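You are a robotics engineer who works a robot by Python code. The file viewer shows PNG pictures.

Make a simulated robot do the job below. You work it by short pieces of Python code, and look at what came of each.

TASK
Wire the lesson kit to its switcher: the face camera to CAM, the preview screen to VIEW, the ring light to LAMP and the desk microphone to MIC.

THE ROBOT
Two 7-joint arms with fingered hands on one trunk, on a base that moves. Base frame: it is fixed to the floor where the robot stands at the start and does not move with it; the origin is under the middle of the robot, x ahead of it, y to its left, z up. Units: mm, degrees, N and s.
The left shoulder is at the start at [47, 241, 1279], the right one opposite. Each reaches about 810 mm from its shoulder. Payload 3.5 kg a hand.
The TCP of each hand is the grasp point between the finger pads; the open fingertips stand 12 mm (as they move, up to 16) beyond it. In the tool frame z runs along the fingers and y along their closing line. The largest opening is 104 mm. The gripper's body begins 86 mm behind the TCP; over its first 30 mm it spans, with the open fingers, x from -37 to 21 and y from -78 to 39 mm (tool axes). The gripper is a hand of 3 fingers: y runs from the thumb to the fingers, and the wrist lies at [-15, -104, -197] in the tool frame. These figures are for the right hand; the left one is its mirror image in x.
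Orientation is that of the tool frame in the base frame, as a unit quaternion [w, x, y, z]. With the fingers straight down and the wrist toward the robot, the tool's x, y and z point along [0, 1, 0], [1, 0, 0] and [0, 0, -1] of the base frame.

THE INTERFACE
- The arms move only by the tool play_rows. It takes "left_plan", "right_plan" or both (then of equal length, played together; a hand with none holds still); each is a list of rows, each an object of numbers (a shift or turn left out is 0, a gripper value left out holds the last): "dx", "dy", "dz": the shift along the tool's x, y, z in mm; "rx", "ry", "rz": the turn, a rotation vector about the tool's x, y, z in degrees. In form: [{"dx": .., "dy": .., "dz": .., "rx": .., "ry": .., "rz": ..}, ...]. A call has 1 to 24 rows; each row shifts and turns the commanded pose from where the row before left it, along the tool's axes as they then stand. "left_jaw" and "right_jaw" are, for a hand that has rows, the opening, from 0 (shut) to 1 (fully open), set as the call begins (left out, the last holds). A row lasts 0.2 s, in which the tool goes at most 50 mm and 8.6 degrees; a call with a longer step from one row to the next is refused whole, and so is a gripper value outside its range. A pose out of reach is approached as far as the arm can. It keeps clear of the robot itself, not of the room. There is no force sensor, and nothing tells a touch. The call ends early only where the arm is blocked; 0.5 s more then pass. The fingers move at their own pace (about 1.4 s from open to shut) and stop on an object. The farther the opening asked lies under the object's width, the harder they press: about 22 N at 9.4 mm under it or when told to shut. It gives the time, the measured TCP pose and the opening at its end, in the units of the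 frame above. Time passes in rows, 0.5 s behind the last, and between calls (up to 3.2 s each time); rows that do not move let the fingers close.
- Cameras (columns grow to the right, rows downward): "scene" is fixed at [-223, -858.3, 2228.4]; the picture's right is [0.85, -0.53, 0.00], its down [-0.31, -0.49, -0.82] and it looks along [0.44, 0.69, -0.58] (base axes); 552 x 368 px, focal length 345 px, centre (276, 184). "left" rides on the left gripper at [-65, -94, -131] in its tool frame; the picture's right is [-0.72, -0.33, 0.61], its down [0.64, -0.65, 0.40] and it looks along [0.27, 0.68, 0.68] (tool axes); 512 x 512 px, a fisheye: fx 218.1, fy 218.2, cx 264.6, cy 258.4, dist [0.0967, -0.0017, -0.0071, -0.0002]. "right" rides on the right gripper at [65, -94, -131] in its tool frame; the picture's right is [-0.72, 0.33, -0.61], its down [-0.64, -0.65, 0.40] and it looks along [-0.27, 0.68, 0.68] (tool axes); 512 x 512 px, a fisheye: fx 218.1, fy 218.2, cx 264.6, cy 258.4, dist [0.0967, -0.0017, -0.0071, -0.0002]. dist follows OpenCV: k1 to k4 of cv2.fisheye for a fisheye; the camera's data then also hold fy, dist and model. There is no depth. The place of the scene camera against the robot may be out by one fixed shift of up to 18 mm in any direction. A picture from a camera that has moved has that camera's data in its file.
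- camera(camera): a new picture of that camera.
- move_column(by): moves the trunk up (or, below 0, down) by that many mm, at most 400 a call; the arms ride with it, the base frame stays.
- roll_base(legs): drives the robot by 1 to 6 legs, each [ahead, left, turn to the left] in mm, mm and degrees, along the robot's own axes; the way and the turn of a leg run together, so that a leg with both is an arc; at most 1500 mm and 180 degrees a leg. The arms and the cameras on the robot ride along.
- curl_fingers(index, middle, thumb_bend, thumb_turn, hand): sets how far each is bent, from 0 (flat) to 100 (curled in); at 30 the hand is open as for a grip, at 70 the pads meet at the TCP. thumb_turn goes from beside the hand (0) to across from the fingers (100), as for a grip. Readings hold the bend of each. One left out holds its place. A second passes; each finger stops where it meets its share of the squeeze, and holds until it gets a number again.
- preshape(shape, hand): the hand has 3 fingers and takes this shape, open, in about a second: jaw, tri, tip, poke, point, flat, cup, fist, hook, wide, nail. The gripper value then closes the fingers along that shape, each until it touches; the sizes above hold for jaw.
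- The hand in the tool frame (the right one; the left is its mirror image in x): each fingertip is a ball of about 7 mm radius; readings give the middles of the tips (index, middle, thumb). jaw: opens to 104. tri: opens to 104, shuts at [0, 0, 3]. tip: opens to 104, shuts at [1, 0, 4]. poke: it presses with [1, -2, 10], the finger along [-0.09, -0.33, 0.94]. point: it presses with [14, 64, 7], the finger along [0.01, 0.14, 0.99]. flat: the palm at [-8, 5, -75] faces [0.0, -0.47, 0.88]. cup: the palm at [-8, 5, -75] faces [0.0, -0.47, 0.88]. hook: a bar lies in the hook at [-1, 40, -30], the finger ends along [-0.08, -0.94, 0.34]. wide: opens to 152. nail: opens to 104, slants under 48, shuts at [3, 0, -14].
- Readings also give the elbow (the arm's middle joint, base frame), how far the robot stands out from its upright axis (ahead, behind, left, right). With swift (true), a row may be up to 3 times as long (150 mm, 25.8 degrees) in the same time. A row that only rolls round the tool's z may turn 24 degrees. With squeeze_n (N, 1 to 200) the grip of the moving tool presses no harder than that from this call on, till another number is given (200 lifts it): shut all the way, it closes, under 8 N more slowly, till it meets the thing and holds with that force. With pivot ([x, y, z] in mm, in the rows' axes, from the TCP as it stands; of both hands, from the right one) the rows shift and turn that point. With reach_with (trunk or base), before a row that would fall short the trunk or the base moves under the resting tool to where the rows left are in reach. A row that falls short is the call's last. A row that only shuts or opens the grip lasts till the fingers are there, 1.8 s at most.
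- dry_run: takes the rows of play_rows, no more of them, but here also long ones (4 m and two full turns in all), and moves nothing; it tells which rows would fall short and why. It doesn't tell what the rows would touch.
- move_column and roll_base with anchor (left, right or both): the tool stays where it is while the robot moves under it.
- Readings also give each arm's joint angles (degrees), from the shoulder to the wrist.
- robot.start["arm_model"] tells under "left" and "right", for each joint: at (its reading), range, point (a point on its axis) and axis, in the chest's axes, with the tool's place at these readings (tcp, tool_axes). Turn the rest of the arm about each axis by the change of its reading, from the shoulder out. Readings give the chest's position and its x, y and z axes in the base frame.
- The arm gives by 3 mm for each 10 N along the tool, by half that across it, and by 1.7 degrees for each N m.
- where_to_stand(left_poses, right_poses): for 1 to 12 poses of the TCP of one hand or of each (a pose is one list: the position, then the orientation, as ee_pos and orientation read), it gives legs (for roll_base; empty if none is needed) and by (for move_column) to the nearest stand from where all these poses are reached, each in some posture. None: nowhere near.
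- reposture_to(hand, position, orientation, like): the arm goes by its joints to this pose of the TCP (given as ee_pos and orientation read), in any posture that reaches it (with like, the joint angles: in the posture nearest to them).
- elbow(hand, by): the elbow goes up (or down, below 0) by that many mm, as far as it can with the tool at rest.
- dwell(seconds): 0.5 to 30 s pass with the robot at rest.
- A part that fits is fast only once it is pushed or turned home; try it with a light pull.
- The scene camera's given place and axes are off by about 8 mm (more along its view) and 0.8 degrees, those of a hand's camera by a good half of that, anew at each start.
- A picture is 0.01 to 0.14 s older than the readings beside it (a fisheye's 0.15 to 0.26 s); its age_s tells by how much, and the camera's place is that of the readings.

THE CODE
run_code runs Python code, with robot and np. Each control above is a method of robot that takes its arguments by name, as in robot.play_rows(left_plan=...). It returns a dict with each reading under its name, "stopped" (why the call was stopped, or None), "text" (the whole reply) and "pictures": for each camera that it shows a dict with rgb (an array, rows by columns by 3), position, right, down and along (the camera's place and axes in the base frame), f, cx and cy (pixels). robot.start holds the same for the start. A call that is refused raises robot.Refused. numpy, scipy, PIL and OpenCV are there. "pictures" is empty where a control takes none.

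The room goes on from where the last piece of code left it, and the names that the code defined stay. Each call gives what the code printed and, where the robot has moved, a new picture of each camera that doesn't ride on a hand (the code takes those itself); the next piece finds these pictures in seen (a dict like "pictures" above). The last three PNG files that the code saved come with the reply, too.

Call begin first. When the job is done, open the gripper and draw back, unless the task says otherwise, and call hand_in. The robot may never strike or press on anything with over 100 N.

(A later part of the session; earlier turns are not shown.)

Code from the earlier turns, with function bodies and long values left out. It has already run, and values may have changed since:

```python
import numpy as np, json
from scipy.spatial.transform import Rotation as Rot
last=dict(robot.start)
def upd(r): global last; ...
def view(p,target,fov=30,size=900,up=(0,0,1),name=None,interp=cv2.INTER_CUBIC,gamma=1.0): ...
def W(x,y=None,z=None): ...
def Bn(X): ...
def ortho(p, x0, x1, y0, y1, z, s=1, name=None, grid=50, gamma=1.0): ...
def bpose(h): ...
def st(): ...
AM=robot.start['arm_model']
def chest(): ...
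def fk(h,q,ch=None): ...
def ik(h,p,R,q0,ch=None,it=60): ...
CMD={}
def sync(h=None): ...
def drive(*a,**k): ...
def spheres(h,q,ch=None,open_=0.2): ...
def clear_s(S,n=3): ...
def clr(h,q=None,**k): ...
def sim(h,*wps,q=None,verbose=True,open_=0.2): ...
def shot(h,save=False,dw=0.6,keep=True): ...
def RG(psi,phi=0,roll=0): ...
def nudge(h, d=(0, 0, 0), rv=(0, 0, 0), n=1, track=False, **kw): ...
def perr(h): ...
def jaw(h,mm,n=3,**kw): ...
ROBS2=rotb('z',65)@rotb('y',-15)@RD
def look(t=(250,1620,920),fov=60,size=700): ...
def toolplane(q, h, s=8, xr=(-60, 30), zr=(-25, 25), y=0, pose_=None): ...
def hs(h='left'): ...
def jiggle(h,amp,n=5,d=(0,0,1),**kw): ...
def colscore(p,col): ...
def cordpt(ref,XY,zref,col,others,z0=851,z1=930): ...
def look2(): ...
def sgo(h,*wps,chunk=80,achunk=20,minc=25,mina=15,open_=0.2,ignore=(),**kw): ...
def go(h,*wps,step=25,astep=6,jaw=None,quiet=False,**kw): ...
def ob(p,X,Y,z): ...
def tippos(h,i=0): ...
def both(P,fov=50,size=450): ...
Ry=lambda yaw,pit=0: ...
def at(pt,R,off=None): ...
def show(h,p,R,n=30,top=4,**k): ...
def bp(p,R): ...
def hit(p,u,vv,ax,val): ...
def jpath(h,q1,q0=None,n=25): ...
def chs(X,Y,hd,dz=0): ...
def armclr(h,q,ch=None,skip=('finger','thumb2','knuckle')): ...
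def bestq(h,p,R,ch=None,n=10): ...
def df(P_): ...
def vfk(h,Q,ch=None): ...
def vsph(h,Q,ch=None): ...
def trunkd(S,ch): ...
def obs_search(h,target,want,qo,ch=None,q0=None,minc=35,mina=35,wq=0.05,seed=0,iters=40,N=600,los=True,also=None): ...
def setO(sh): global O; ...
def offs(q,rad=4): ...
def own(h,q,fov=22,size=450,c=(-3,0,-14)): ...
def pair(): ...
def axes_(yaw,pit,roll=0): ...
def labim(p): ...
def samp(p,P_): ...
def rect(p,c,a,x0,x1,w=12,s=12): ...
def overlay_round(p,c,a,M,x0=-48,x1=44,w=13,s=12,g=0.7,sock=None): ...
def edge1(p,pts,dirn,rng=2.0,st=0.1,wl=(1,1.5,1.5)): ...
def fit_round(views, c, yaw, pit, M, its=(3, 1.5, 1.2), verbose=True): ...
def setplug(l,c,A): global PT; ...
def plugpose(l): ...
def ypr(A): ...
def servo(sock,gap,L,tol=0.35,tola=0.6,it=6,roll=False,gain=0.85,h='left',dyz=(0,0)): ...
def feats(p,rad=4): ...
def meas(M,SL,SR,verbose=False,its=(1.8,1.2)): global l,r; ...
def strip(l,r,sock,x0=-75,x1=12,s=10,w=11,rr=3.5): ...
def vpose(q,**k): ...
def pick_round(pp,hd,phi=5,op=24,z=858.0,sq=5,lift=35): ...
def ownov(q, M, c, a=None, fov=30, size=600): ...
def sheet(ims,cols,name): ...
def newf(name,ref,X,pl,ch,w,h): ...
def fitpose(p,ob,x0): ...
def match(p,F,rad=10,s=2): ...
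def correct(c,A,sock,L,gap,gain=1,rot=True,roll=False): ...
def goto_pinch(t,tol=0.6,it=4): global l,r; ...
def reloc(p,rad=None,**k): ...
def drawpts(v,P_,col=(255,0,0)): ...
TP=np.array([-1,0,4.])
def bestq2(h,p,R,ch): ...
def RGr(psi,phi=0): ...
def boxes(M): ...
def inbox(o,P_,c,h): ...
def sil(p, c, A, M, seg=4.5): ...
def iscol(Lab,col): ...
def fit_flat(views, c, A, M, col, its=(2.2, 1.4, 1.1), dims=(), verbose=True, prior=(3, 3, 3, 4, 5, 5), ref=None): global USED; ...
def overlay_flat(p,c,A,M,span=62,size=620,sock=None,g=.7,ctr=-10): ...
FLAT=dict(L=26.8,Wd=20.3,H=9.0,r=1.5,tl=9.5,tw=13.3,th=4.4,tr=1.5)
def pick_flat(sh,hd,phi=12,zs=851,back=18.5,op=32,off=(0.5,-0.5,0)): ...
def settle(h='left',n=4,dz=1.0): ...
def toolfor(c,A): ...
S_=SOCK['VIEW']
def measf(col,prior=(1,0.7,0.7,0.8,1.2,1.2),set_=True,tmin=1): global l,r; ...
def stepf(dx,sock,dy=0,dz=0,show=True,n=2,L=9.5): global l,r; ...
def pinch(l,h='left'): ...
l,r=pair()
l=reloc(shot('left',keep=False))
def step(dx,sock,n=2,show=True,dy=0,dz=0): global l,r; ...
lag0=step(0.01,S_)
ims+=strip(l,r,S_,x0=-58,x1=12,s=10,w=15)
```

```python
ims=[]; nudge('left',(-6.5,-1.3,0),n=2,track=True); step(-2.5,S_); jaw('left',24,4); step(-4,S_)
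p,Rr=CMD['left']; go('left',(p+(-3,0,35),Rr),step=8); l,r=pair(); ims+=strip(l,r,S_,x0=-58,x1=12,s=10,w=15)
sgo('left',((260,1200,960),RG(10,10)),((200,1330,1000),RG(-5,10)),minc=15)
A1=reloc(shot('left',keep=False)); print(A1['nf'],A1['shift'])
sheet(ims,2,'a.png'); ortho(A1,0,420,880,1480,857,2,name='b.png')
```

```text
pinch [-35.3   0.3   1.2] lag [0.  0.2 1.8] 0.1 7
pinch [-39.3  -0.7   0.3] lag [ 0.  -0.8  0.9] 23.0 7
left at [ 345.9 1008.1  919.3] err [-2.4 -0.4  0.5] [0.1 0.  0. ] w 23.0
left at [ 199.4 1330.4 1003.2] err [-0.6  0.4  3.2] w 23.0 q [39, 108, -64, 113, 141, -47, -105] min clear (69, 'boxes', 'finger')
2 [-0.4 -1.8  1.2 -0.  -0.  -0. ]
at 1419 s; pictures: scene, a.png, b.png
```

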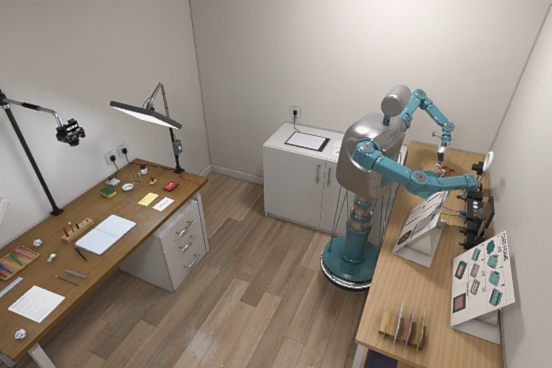

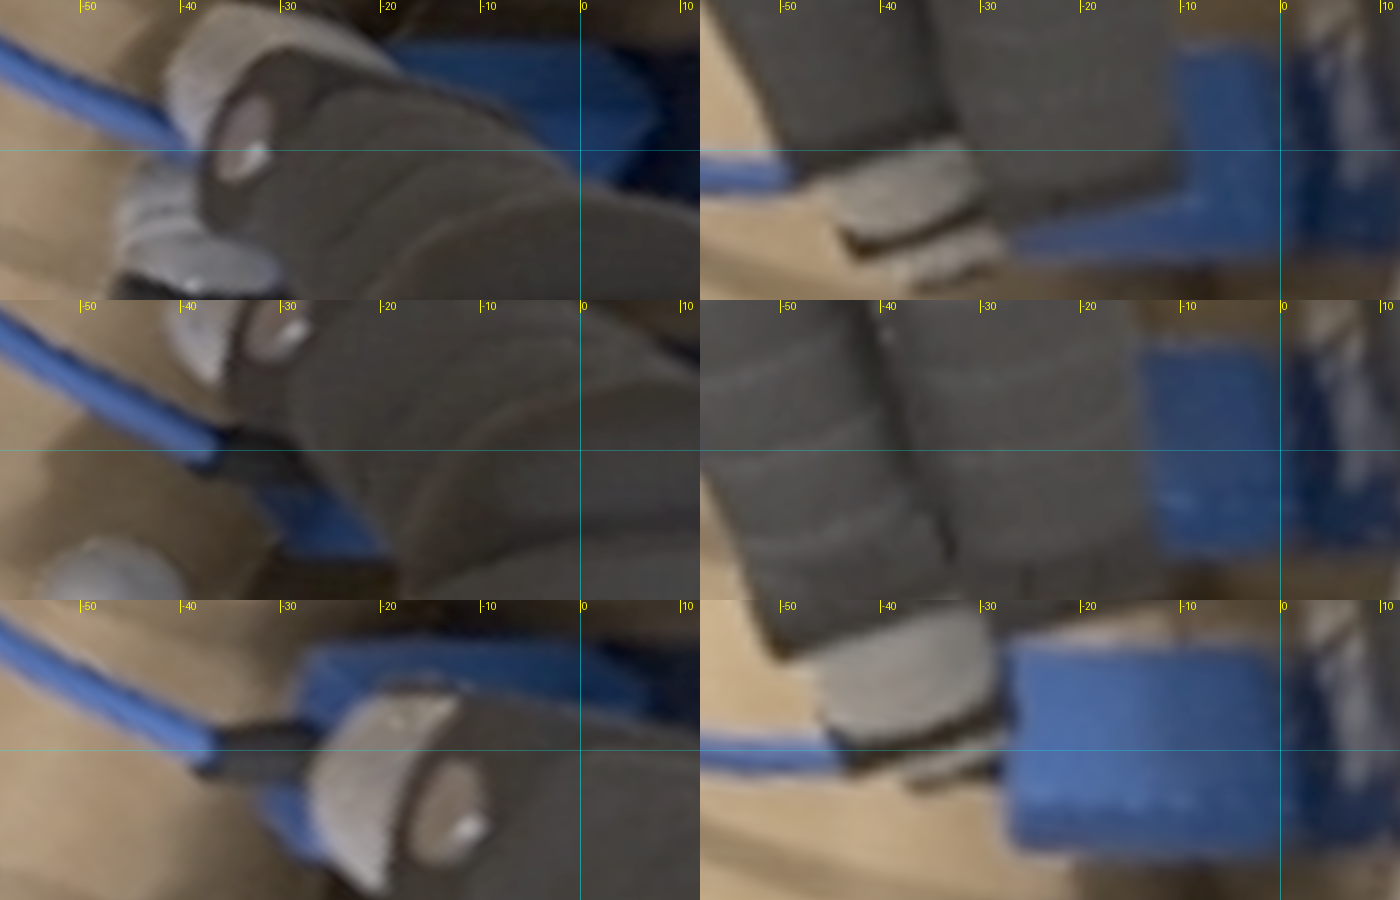

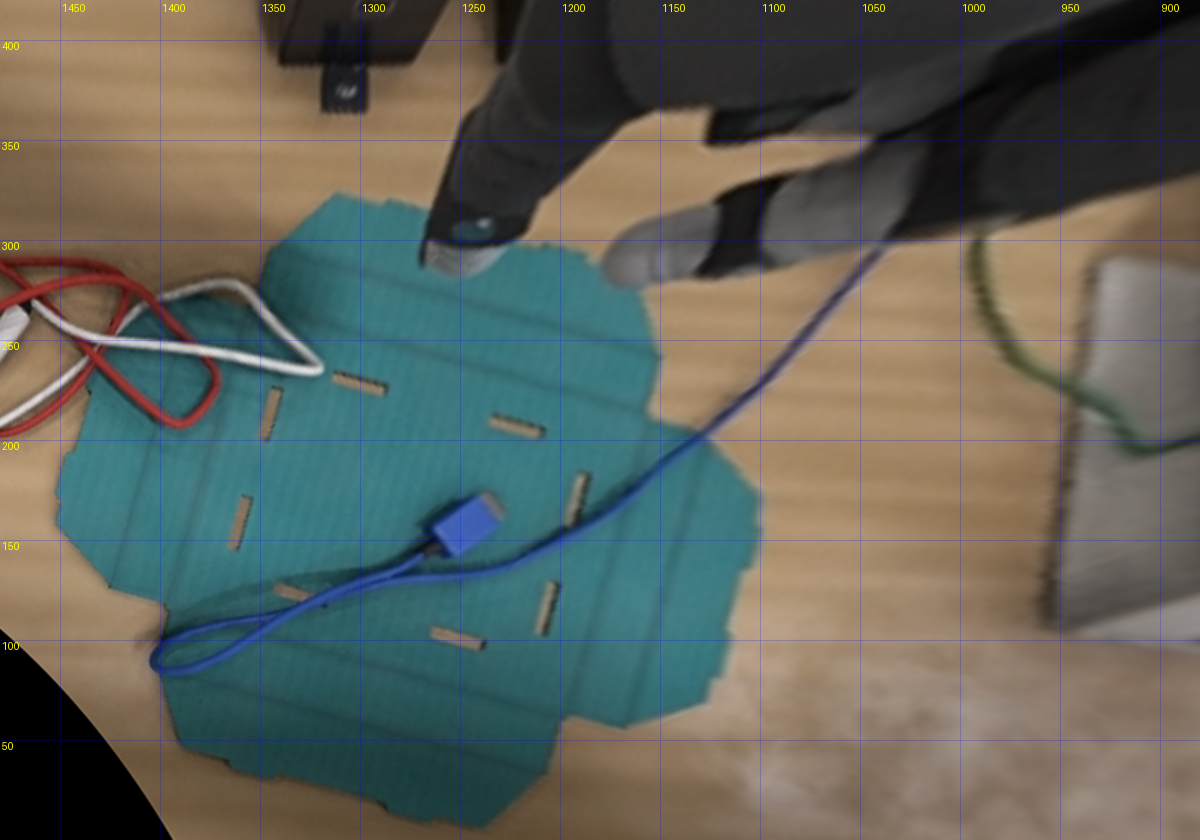

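```python
st()
sim('left',((215,1275,915),RG(-20,10)),((175,1205,868),RG(-20,5)),((125,1215,868),RG(-20,5)))
sgo('left',((215,1275,915),RG(-20,10)),minc=15)
A1=reloc(shot('left',keep=False)); print(A1['nf'],A1['shift'])
sheet([np.array(ortho(A1,90,220,1170,1300,857,6.5,grid=10,gamma=.8)),view(A1,W((150,1245,858)),60,845,gamma=.8)['rgb']],2,'a.png')
```

```text
left [ 199.6 1330.  1003. ] x [0.982, -0.081, 0.172] y [-0.083, -0.997, 0.003] z [0.171, -0.018, -0.985] w 23.0 
   q [38.8, 107.9, -64.0, 112.7, 140.6, -47.4, -104.8] elb [ -43.7 1504.7 1343. ]
right [ 416.8  968.2 1040. ] x [-0.657, -0.221, -0.721] y [-0.263, 0.963, -0.056] z [0.707, 0.153, -0.691] w 0.0 
   q [80.1, -0.5, -80.7, 51.6, 103.3, -40.8, -101.0] elb [  75.3  699.6 1208.3]
base (array([-204.2,  990. ]), np.float64(-14.899999999999999)) chest [-171.8  982.7 1280.6] t 1418.9
[ 215. 1275.  915.] ok q [35, 87, -61, 104, 124, -51, -105] margin 40 clear (74, 'table', 'finger') arms (297, 'knuckle', 'knuckle')
[ 175. 1205.  868.] ok q [34, 78, -65, 110, 107, -46, -86] margin 34 clear (27, 'table', 'finger') arms (277, 'roll', 'knuckle')
[ 125. 1215.  868.] ok q [29, 85, -68, 119, 106, -37, -87] margin 25 clear (27, 'table', 'finger') arms (295, 'roll', 'knuckle')
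left at [ 214.3 1273.5  915.1] err [-0.7 -1.5  0.1] w 23.0 q [35, 87, -61, 104, 124, -51, -105] min clear (74, 'table', 'finger')
4 [ 1.6 -2.3 -0.  -0.1  0.   0.1]
at 1421 s; pictures: scene, a.png
```

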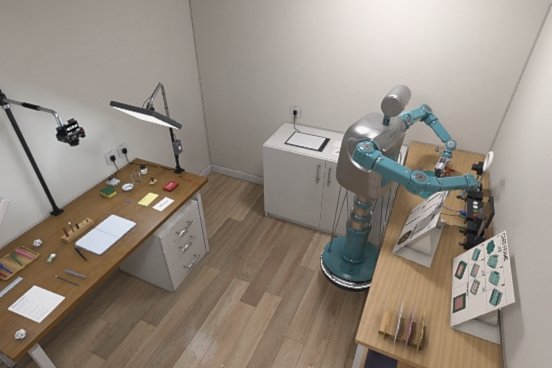

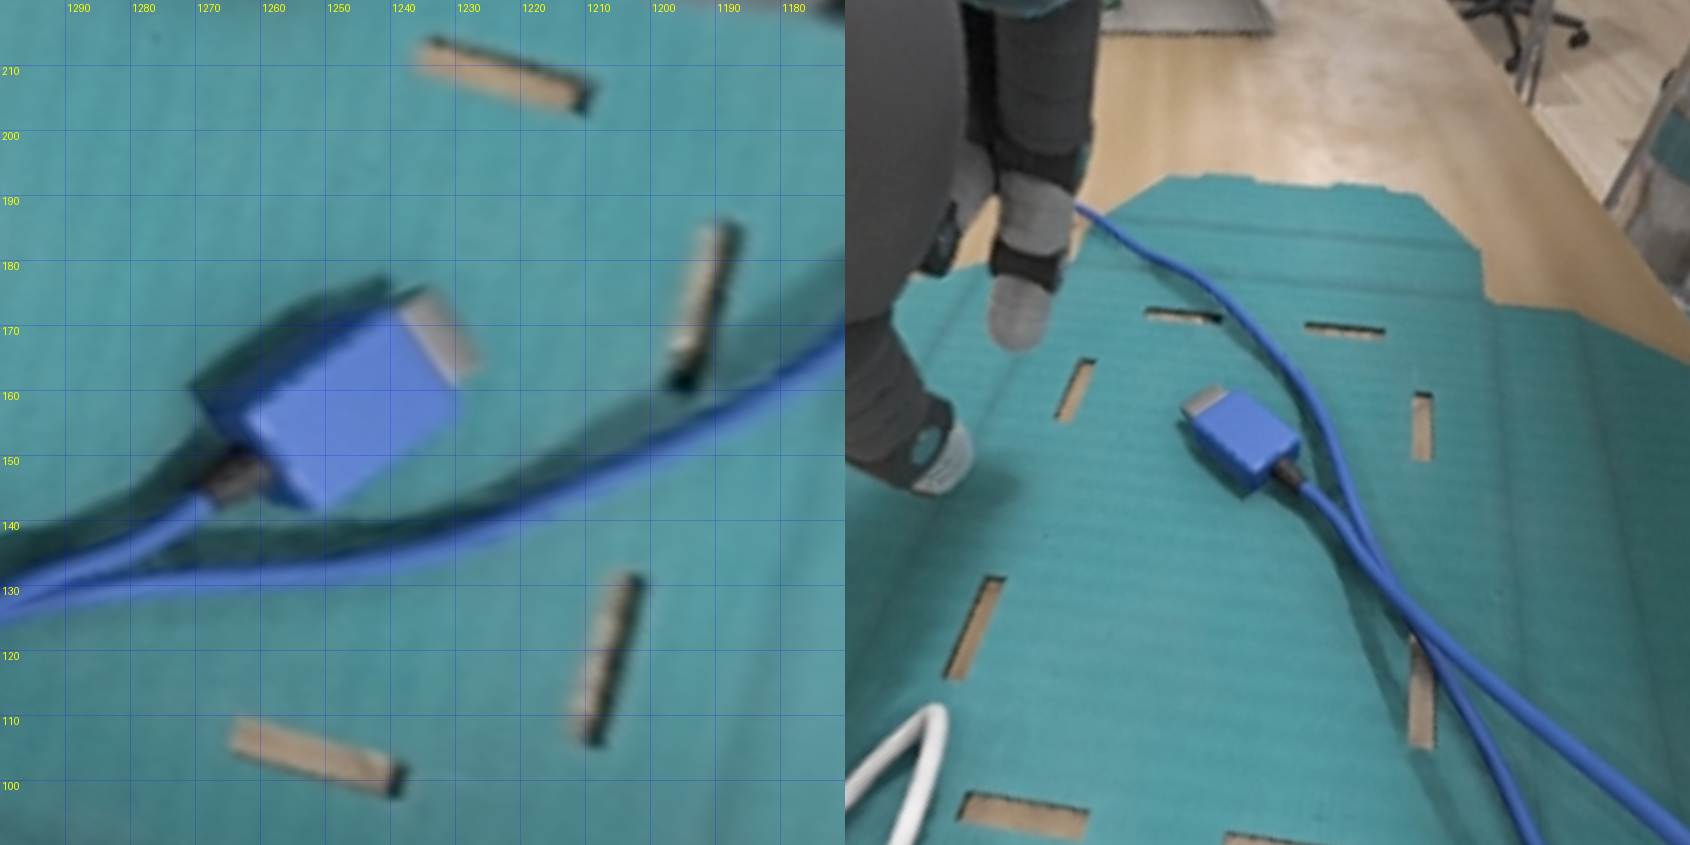

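```python
jaw('left',60,4); th=np.array([-0.5,-37.8,3.4]); Rk=RG(-45,8); sh=np.array([1.6,-2.3,0])
c=np.array([168,1208,862.])-sh
sgo('left',at(c+(0,0,25),Rk,th),minc=15,ignore=('table',)); go('left',at(c,Rk,th),step=6)
q0=reloc(shot('left',keep=False)); v=vpose(q0); t=v[0]+v[1]@th; print(t,q0['nf'],bpose('left')[0]+bpose('left')[1]@th)
dz=861.6-t[2]
go('left',at(c+(-48,8,dz),Rk,th),step=5); q1=reloc(shot('left',keep=False))
go('left',at(c+(-42,8,40),Rk,th),step=8); sgo('left',((215,1275,915),RG(-20,10)),minc=15)
A1=reloc(shot('left',keep=False)); print(A1['nf'],A1['shift'])
sheet([view(q,W((150,1215,858)),60,560,gamma=.8)['rgb'] for q in (q0,q1)]+[np.array(ortho(A1,80,220,1170,1310,857,4,grid=10,gamma=.8))],3,'a.png')
```

```text
left at [ 137.1 1181.7  891. ] err [-2.6 -1.8  0.6] w 60.5 q [36, 75, -63, 116, 104, -59, -98] min clear (119, 'camhead', 'wrist')
left at [ 139.  1184.1  866.1] err [-0.7  0.5  0.7] [-0.1 -0.1  0.2] w 60.5
[ 168.5 1208.2  863.5] 6 [ 165.9 1210.8  862.9]
left at [  91.7 1191.8  865.1] err [0.  0.2 1.5] [-0.1 -0.3  0.2] w 62.5
left at [  96.4 1192.3  907.4] err [-1.3  0.8  2. ] [ 0. -0. -0.] w 61.4
left at [ 212.8 1274.2  916.3] err [-2.2 -0.8  1.3] w 61.4 q [32, 88, -58, 104, 124, -51, -106] min clear (71, 'table', 'finger')
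4 [ 2.1 -2.1  0.1 -0.1 -0.   0.1]
at 1435 s; pictures: scene, a.png
```

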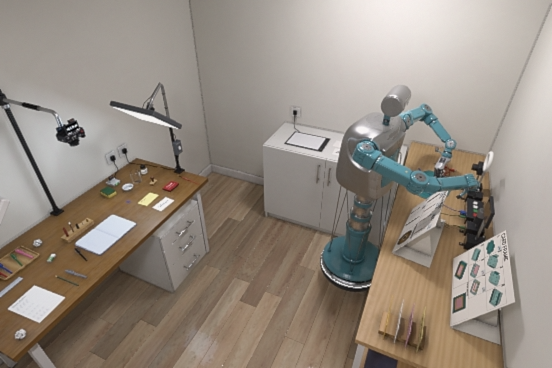

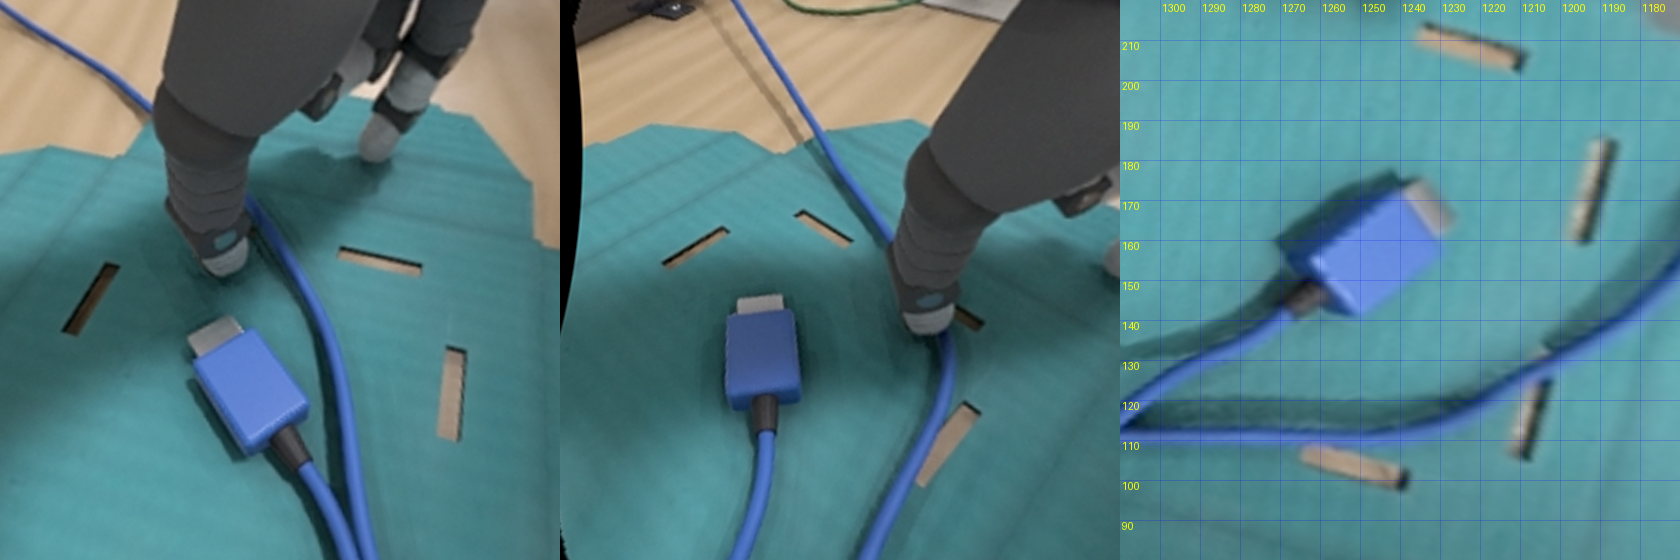

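```python
Af=axes_(-54.5,0); cf=np.array([157,1246,857.8])+Af[:,0]*13.4
cf,Af,_=fit_flat([(A1,0),(q1,0)],cf,Af,FLAT,'blue',prior=(3,3,0.4,0.5,0.5,5))
q1,pp,Rk=pick_flat(cf,ypr(Af)[0],zs=853.5,op=30,off=(1.8,-2.1,0))
sheet([own('left',q1,30,600,c=(0,0,0)),overlay_flat(q1,cf,Af,FLAT,size=880)],2,'a.png')
```

```text
shoulder [164.82, 1240.66, 859.33] ypr [-54.2, -0.9, -0.2] tip [170.37, 1232.95, 859.18] n 34 mad 0.08 sd [0.11, 0.17, 0.17, 0.59, 0.63, 0.37] {}
left at [ 151.6 1258.7  896.1] err [-0.7  1.   1.7] w 29.2 q [31, 83, -59, 108, 115, -66, -125] min clear (115, 'camhead', 'wrist')
hover [ -1.1  -0.5 -13.1] 4
down [ 153.2 1256.1  863.3] [-0.2 -0.   1.5] [[-0.5, 22.0, 4.0], [9.6, -3.7, -46.6], [0.3, -23.8, 3.3]]
at 1441 s; pictures: scene, a.png
```

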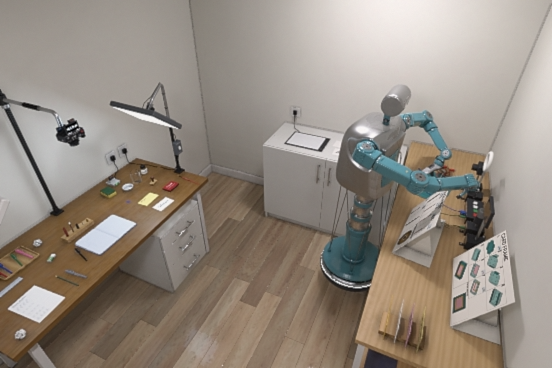

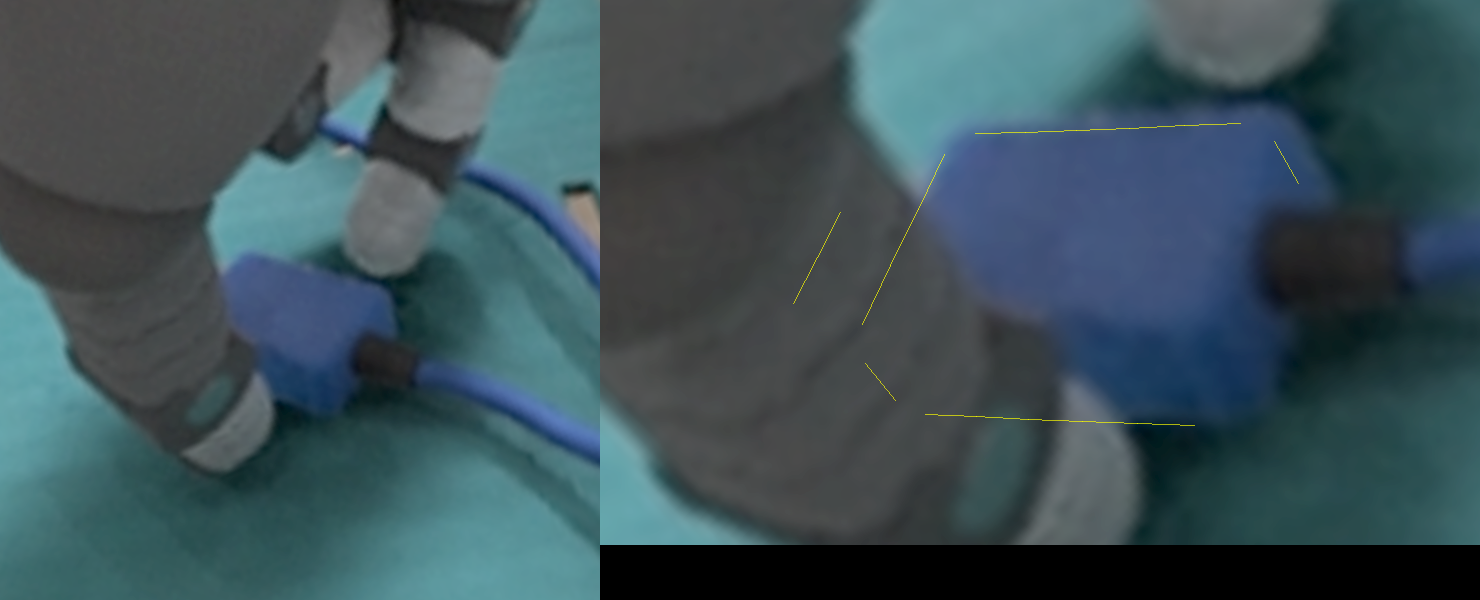

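```python
nudge('left',(0,0,-2),n=2,track=True); jaw('left',0,8,squeeze_n=15); hs('left')
nudge('left',(0,0,40),n=5,track=True)
sgo('left',at((240,1190,905),RG(-25,12),TP),at((318,1085,900),RG(5,12),TP),at((300,1105,880),RG(10,12),TP),minc=15,step=15,ignore=('table',))
q3=reloc(shot('left',keep=False))
sheet([own('left',q3,25,600,c=(0,0,0)),view(q3,W((230,1120,858)),100,900,gamma=.8)['rgb']],2,'a.png')
```

```text
z [ 151.9 1255.   866.7] w 12.9 [[-1.8, 14.5, 5.2], [9.7, -3.3, -54.6], [-0.2, -13.9, 3.5]] [63.0, 98.0, 65.0, 100.0]
left at [ 299.5 1103.9  885.7] err [-0.7 -1.1  1.6] w 14.8 q [45, 60, -65, 105, 68, -39, -30] min clear (59, 'boxes', 'finger')
at 1453 s; pictures: scene, a.png
```

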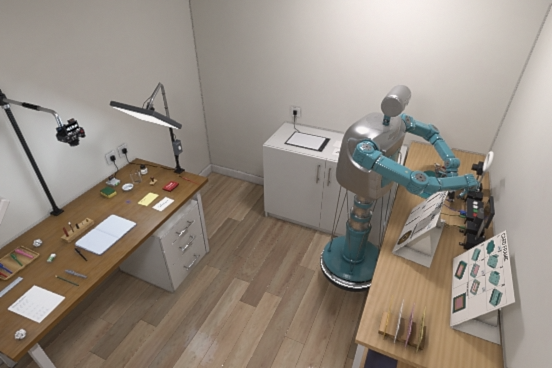

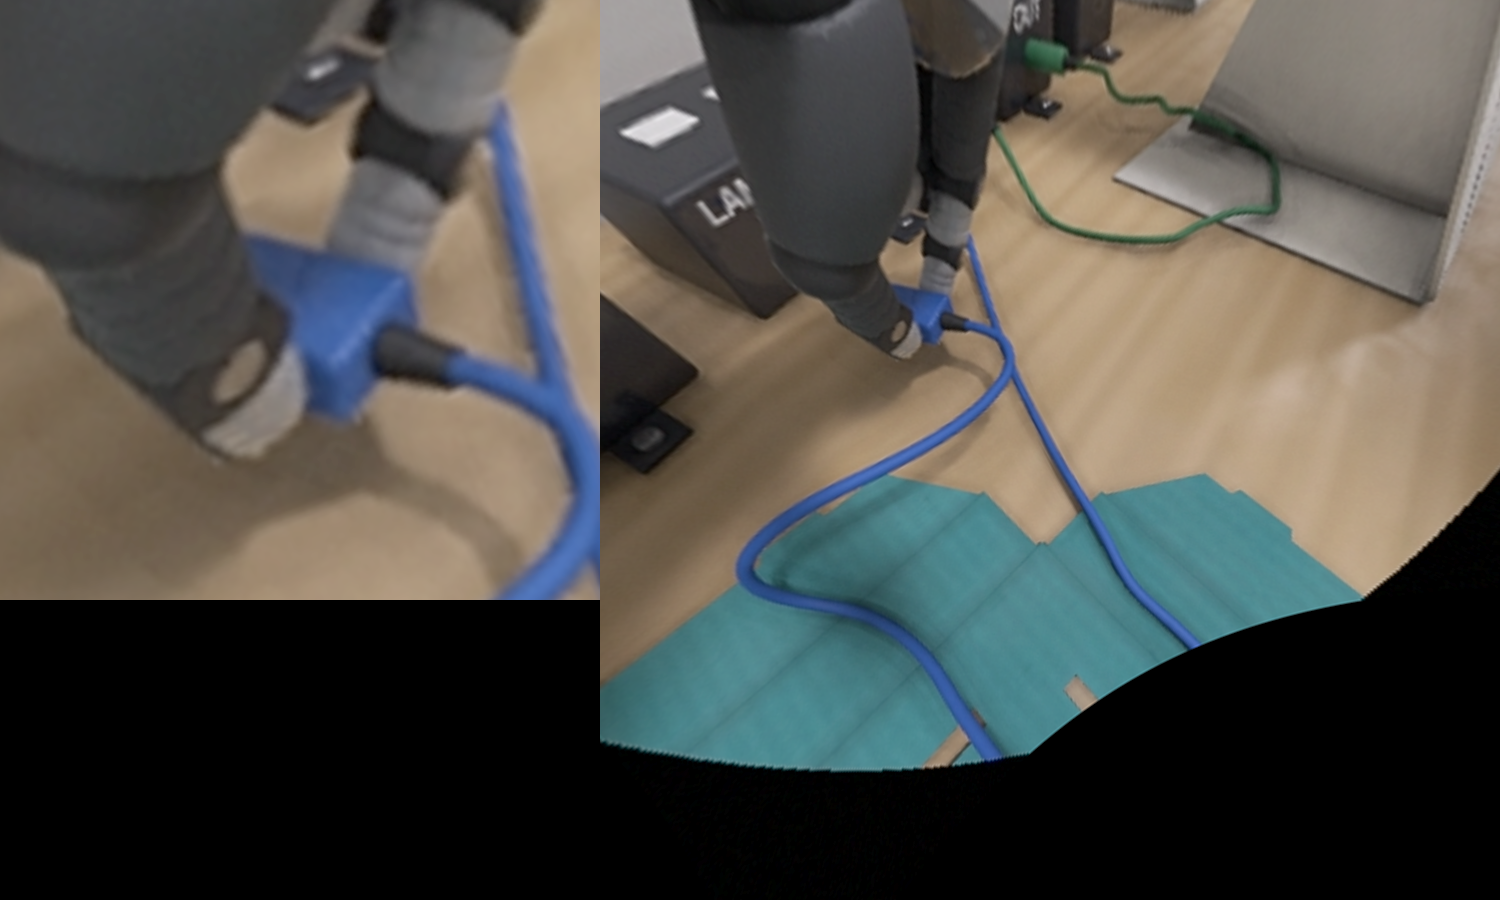

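```python
Rk=RG(5,12)
go('left',at((312,1095,868),Rk,TP),at((312,1095,858.5),Rk,TP),step=5); jaw('left',32,4); go('left',at((312,1095,900),Rk,TP),step=8)
sgo('left',((320,1150,930),RG(20,10)),minc=15)
A1=reloc(shot('left',keep=False)); print(A1['nf'],A1['shift'])
ortho(A1,130,400,950,1300,858,2.6,name='a.png')
p,Rr=CMD['right']; sgo('right',(p+(0,0,100),Rr),((360,900,1260),Rr),chunk=50,minc=22)
sim('right',((300,850,1320),ROBS2))
```

```text
left at [ 312.5 1094.9  862.6] err [ 0.4 -0.1 -0. ] [ 0.1  0.  -0.1] w 14.8
left at [ 311.8 1096.   905. ] err [-0.4  1.   0.9] [0.1 0.  0. ] w 33.4
left at [ 319.3 1150.2  931.6] err [-0.7  0.2  1.6] w 33.4 q [49, 68, -63, 108, 74, -41, -22] min clear (61, 'boxes', 'finger')
7 [ 1.1  0.3 -1.1 -0.1 -0.  -0.1]
right at [ 372.   918.3 1235.4] err [-2.4  0.9  5.8] [-0.3 -0.1 -0.1] w 0.0
right at [ 359.5  901.2 1265.4] err [-0.5  1.2  5.4] w 0.0 q [102, 17, -75, 75, 108, -57, -80] min clear (41, 'card', 'cam')
[ 300.  850. 1320.] ok q [111, 23, -76, 69, 123, -68, -30] margin 41 clear (158, 'screen', 'thumb2') arms (307, 'roll', 'finger')
at 1465 s; pictures: scene, a.png
```

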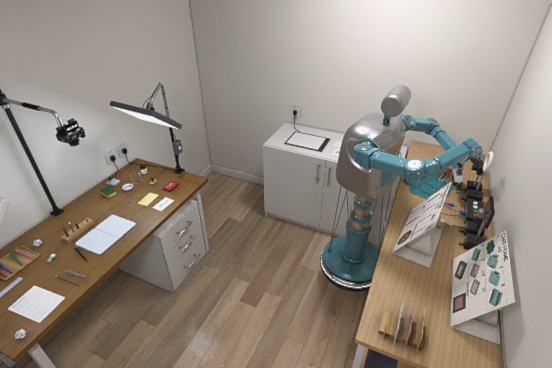

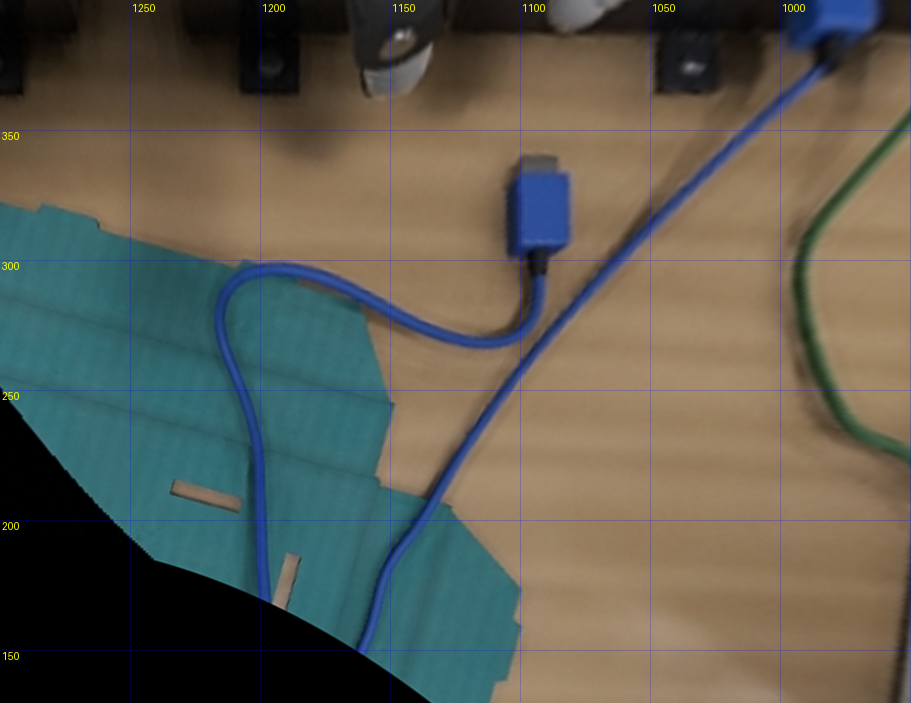

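```python
sgo('right',((300,850,1320),ROBS2))
def simc(h,ch,q,wps,skip=('finger','thumb2','knuckle','palm2')):
    lo,hi=np.array(AM[h]['range']).T; q=np.array(q,float); p0,R0,_,_=fk(h,q,ch)
    for p1,R1 in wps:
        rv=Rot.from_matrix(R0.T@R1).as_rotvec(); n=max(1,int(max(np.linalg.norm(p1-p0)/20,np.degrees(np.linalg.norm(rv))/6))); w=(999,); ok_=True
        for t in np.linspace(0,1,n+1)[1:]:
            q,ok=ik(h,p0+(p1-p0)*t,R0@Rot.from_rotvec(rv*t).as_matrix(),q,ch); ok_&=ok; w=min(w,armclr(h,q,ch,skip))
        print(np.round(p1),ok_,np.round(q).astype(int).tolist(),'elb',np.round(fk(h,q,ch)[2][3]),w); p0,R0=p1,R1
    return q
R11=RG(0,11)
for stand in [(-203,950,-37,0),(-203,975,-37,0),(-203,975,-42,20)]:
    ch2=chs(*stand); print(stand); q0=bestq2('left',*at((372,756,881),R11,TP),ch2)[1][2]
    simc('left',ch2,q0,[at((372,756,881),R11,TP),at((355,756,881),R11,TP),at((355,790,885),R11,TP),at((355,820,915),R11,TP),at((352,900,920),R11,TP),at((340,1000,920),R11,TP),at((312,1093,900),R11,TP),at((312,1093,859),R11,TP)])
```

```text
right at [ 300.1  850.2 1320.7] err [0.1 0.2 0.7] w 0.0 q [112, 23, -78, 69, 125, -68, -30] min clear (177, 'screen', 'thumb2')
(-203, 950, -37, 0)
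[372. 756. 885.] True [74, 39, -94, 77, 75, -31, -14] elb [ 267. 1107. 1184.] (21, 'mic', 'roll')
[355. 756. 885.] True [74, 40, -95, 81, 69, -32, -7] elb [ 267. 1112. 1185.] (10, 'card', 'cam')
[355. 790. 889.] True [74, 46, -95, 88, 68, -31, -7] elb [ 268. 1145. 1191.] (7, 'card', 'cam')
[355. 820. 919.] True [76, 54, -95, 96, 70, -34, -8] elb [ 267. 1180. 1210.] (15, 'card', 'cam')
[352. 900. 924.] True [75, 68, -96, 105, 74, -31, -15] elb [ 245. 1249. 1227.] (18, 'card', 'cam')
[ 340. 1000.  924.] True [73, 85, -98, 112, 88, -26, -35] elb [ 198. 1321. 1252.] (65, 'card', 'cam')
[ 312. 1093.  904.] True [69, 98, -104, 113, 112, -19, -67] elb [ 149. 1365. 1275.] (78, 'ring', 'wrist')
[ 312. 1093.  863.] True [69, 92, -111, 108, 123, -13, -80] elb [ 168. 1350. 1260.] (62, 'table', 'thumb')
(-203, 975, -37, 0)
[372. 756. 885.] True [74, 34, -94, 72, 76, -32, -15] elb [ 264. 1108. 1181.] (22, 'card', 'fore')
[355. 756. 885.] True [74, 35, -95, 77, 71, -32, -8] elb [ 265. 1113. 1182.] (10, 'card', 'cam')
[355. 790. 889.] True [74, 42, -95, 84, 69, -32, -7] elb [ 268. 1147. 1188.] (7, 'card', 'cam')
[355. 820. 919.] True [77, 49, -95, 92, 70, -34, -7] elb [ 270. 1182. 1207.] (15, 'card', 'cam')
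[352. 900. 924.] True [76, 63, -96, 103, 72, -32, -12] elb [ 254. 1254. 1222.] (18, 'card', 'cam')
[ 340. 1000.  924.] True [74, 81, -98, 111, 82, -27, -27] elb [ 211. 1331. 1245.] (65, 'card', 'cam')
[ 312. 1093.  904.] True [69, 95, -103, 115, 100, -19, -54] elb [ 161. 1381. 1269.] (78, 'ring', 'wrist')
[ 312. 1093.  863.] True [66, 89, -107, 109, 106, -12, -62] elb [ 179. 1366. 1254.] (62, 'table', 'thumb')
(-203, 975, -42, 20)
[372. 756. 885.] True [72, 41, -95, 76, 72, -28, -10] elb [ 278. 1105. 1199.] (21, 'mic', 'roll')
[355. 756. 885.] True [71, 42, -95, 80, 65, -29, -2] elb [ 278. 1109. 1198.] (10, 'card', 'cam')
[355. 790. 889.] True [71, 49, -96, 87, 63, -29, -1] elb [ 280. 1142. 1205.] (7, 'card', 'cam')
[355. 820. 919.] True [73, 56, -95, 95, 64, -31, -2] elb [ 281. 1177. 1224.] (15, 'card', 'cam')
[352. 900. 924.] True [73, 70, -97, 105, 67, -27, -7] elb [ 264. 1247. 1244.] (18, 'card', 'cam')
[ 340. 1000.  924.] True [71, 87, -101, 113, 79, -20, -25] elb [ 222. 1319. 1273.] (65, 'card', 'cam')
[ 312. 1093.  904.] True [68, 99, -109, 114, 111, -12, -66] elb [ 178. 1363. 1297.] (78, 'ring', 'wrist')
[ 312. 1093.  863.] True [76, 93, -124, 108, 135, -6, -91] elb [ 197. 1346. 1278.] (62, 'table', 'thumb')
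at 1468 s; pictures: scene
```

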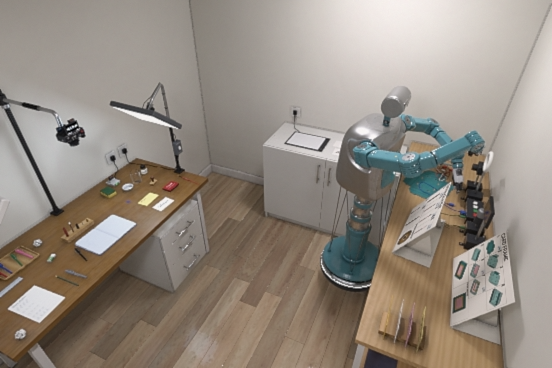

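```python
R9=RG(0,9)
sgo('left',at((335,1000,960),R9,TP),minc=15)
ch2=chs(-203,975,-37); print(clear_s(spheres('right',last['right_joint angles'],ch2),1))
drive(-203,975,-37,anchor='left'); st(); print(clr('left'),clr('right'))
l=reloc(shot('left',keep=False)); print(l['nf'],l['shift'])
```

```text
left at [334.  998.6 966.3] err [-1.4 -1.4  2.2] w 33.4 q [62, 42, -64, 94, 79, -58, -36] min clear (69, 'boxes', 'finger')
[(223, 'card', 'thumb2')]
base (array([-195.7,  974.5]), np.float64(-37.699999999999996))
left [334.8 995.7 966.4] x [0.987, -0.011, 0.158] y [-0.012, -1.0, 0.001] z [0.158, -0.003, -0.987] w 33.4 
   q [44.6, 84.3, -59.7, 117.1, 85.0, -37.3, -27.7] elb [ 205.1 1342.4 1244.3]
right [ 209.5  654.3 1319.8] x [-0.673, 0.739, 0.002] y [0.714, 0.65, 0.259] z [0.19, 0.175, -0.966] w 0.0 
   q [112.3, 22.9, -77.7, 69.0, 124.7, -67.7, -29.8] elb [-146.2  515.2 1369.8]
base (array([-195.7,  974.5]), np.float64(-37.699999999999996)) chest [-175.7  957.6 1276. ] t 1475.1
[(77, 'ring', 'wrist'), (83, 'boxes', 'finger'), (89, 'card', 'palm2')] [(222, 'card', 'thumb2'), (269, 'screen', 'finger'), (302, 'wall', 'finger')]
7 [ 1.1 -1.5  1.6  0.  -0.  -0. ]
at 1476 s; pictures: scene
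```

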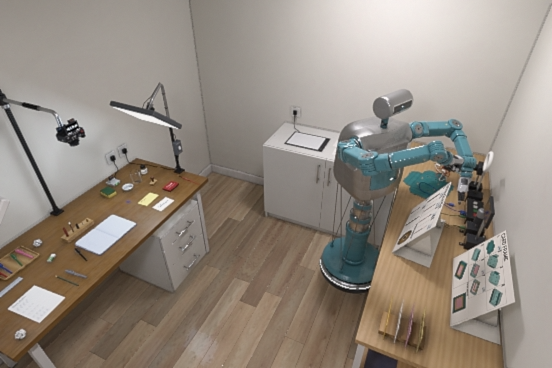

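```python
ch2=chest(); q0=bestq2('left',*at((372,756,881),R9,TP),ch2)[1][2]
WP=[at((372,756,881),R9,TP),at((357,756,881),R9,TP),at((357,775,900),R9,TP),at((357,810,920),R9,TP)]
qL=[]; q=q0
for w in WP: q=ik('left',*w,q)[0]; qL.append(q)
Vs=[]
for sd,want in enumerate([(300,600,1090),(290,630,1140),(310,560,1060)]):
    V=obs_search('right',(385,756,881),want,qL,minc=35,mina=30,seed=sd,wq=0.1); Vs.append(V)
    sim('right',(V[1]+(-40,-20,130),V[2]),(V[1],V[2]))
print('left:'); sim('left',at((352,900,925),R9,TP),*WP[::-1])
```

```text
[88, -11, -100, 14, 107, -40, -4] {'cam': array([ 270.,  634., 1138.]), 'dist': 307, 'clear': 35, 'arms': 139, 'margin': 12, 'off': 48, 'mask': 68, 'J': 86} tcp [ 361.  571. 1011.] z [0.11, 0.11, -0.99]
[ 321.1  550.7 1141.2] ok q [105, 9, -103, 50, 102, -46, 17] margin 32 clear (88, 'card', 'thumb2') arms (404, 'knuckle', 'cam')
[ 361.1  570.7 1011.2] ok q [88, -10, -99, 16, 105, -40, -3] margin 13 clear (36, 'card2', 'finger') arms (317, 'knuckle', 'cam')
[87, -11, -92, 14, 97, -42, 9] {'cam': array([ 283.,  636., 1147.]), 'dist': 309, 'clear': 35, 'arms': 136, 'margin': 12, 'off': 48, 'mask': 71, 'J': 34} tcp [ 363.  575. 1012.] z [0.12, 0.21, -0.97]
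[ 322.9  555.3 1142.1] ok q [106, 9, -105, 50, 102, -46, 30] margin 32 clear (90, 'card', 'thumb2') arms (405, 'knuckle', 'finger')
[ 362.9  575.3 1012.1] ok q [88, -10, -101, 16, 106, -40, 10] margin 13 clear (36, 'card2', 'finger') arms (317, 'knuckle', 'cam')
[84, -11, -78, 25, 112, -60, -160] {'cam': array([ 277.,  576., 1110.]), 'dist': 311, 'clear': 35, 'arms': 42, 'margin': 12, 'off': 19, 'mask': 62, 'J': 88} tcp [ 379.  693. 1044.] z [0.87, 0.06, -0.49]
[ 339.4  672.7 1174.4] ok q [94, 5, -74, 53, 109, -66, -139] margin 28 clear (78, 'card', 'knuckle') arms (280, 'knuckle', 'finger')
[ 379.4  692.7 1044.4] ok q [84, -11, -74, 25, 109, -60, -160] margin 12 clear (34, 'card', 'cam') arms (220, 'knuckle', 'finger')
left:
[352.4 900.  929.1] ok q [49, 63, -61, 104, 71, -45, -19] margin 40 clear (43, 'boxes', 'finger') arms (359, 'wrist', 'finger')
[357.4 810.  924.1] ok q [56, 46, -62, 92, 65, -51, -16] margin 52 clear (18, 'card', 'cam') arms (296, 'wrist', 'finger')
[357.4 775.  904.1] ok q [56, 39, -64, 84, 63, -49, -17] margin 60 clear (19, 'card', 'cam') arms (287, 'wrist', 'finger')
[357.4 756.  885.1] ok q [56, 34, -65, 78, 62, -47, -19] margin 57 clear (16, 'boxes', 'finger') arms (290, 'wrist', 'finger')
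[372.4 756.  885.1] ok q [57, 33, -64, 73, 65, -47, -23] margin 56 clear (1, 'boxes', 'finger') arms (295, 'wrist', 'finger')
at 1476 s; pictures: none, as the robot has not moved
```

```python
V=Vs[1]; VS=(V[1]+(-12,0,25),V[2])
sgo('right',(VS[0]+(-40,0,130),VS[1]),VS,chunk=50,achunk=15,minc=25)
RP0=reloc(shot('right',keep=False)); feats(RP0)
jaw('left',20,3)
sgo('left',at((352,930,925),R9,TP),chunk=40,minc=15)
upd(robot.elbow(hand='left',by=25)); sync('left'); print(last['left_joint angles'],Bn(last['left_elbow']))
RH_=[reloc(shot('left',keep=False))]
sgo('left',at((357,860,925),R9,TP),chunk=25,minc=14,step=15)
l,r=pair(); RH_.append(l)
sheet([view(RP0,W((360,790,890)),55,880,gamma=.7)['rgb'],view(r,W((320,860,1000)),65,880,gamma=.8)['rgb']],2,'a.png')
```

```text
right at [ 348.8  575.5 1035.9] err [-2.1  0.2 -1.2] w 0.0 q [92, 0, -103, 36, 96, -39, 26] min clear (43, 'card', 'roll')
[0. 0. 0. 0. 0. 0.]
left at [352.8 932.3 929.2] err [0.5 2.3 0.1] w 20.6 q [46, 68, -61, 105, 75, -41, -24] min clear (43, 'boxes', 'finger')
[56.6, 69.2, -74.1, 105.2, 76.6, -36.8, -21.7] [ 240.  1284.3 1206. ]
left at [356.9 857.8 928.3] err [-0.4 -2.2 -0.8] w 20.6 q [63, 56, -76, 98, 71, -41, -14] min clear (22, 'card', 'cam')
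at 1492 s; pictures: scene, a.png
```

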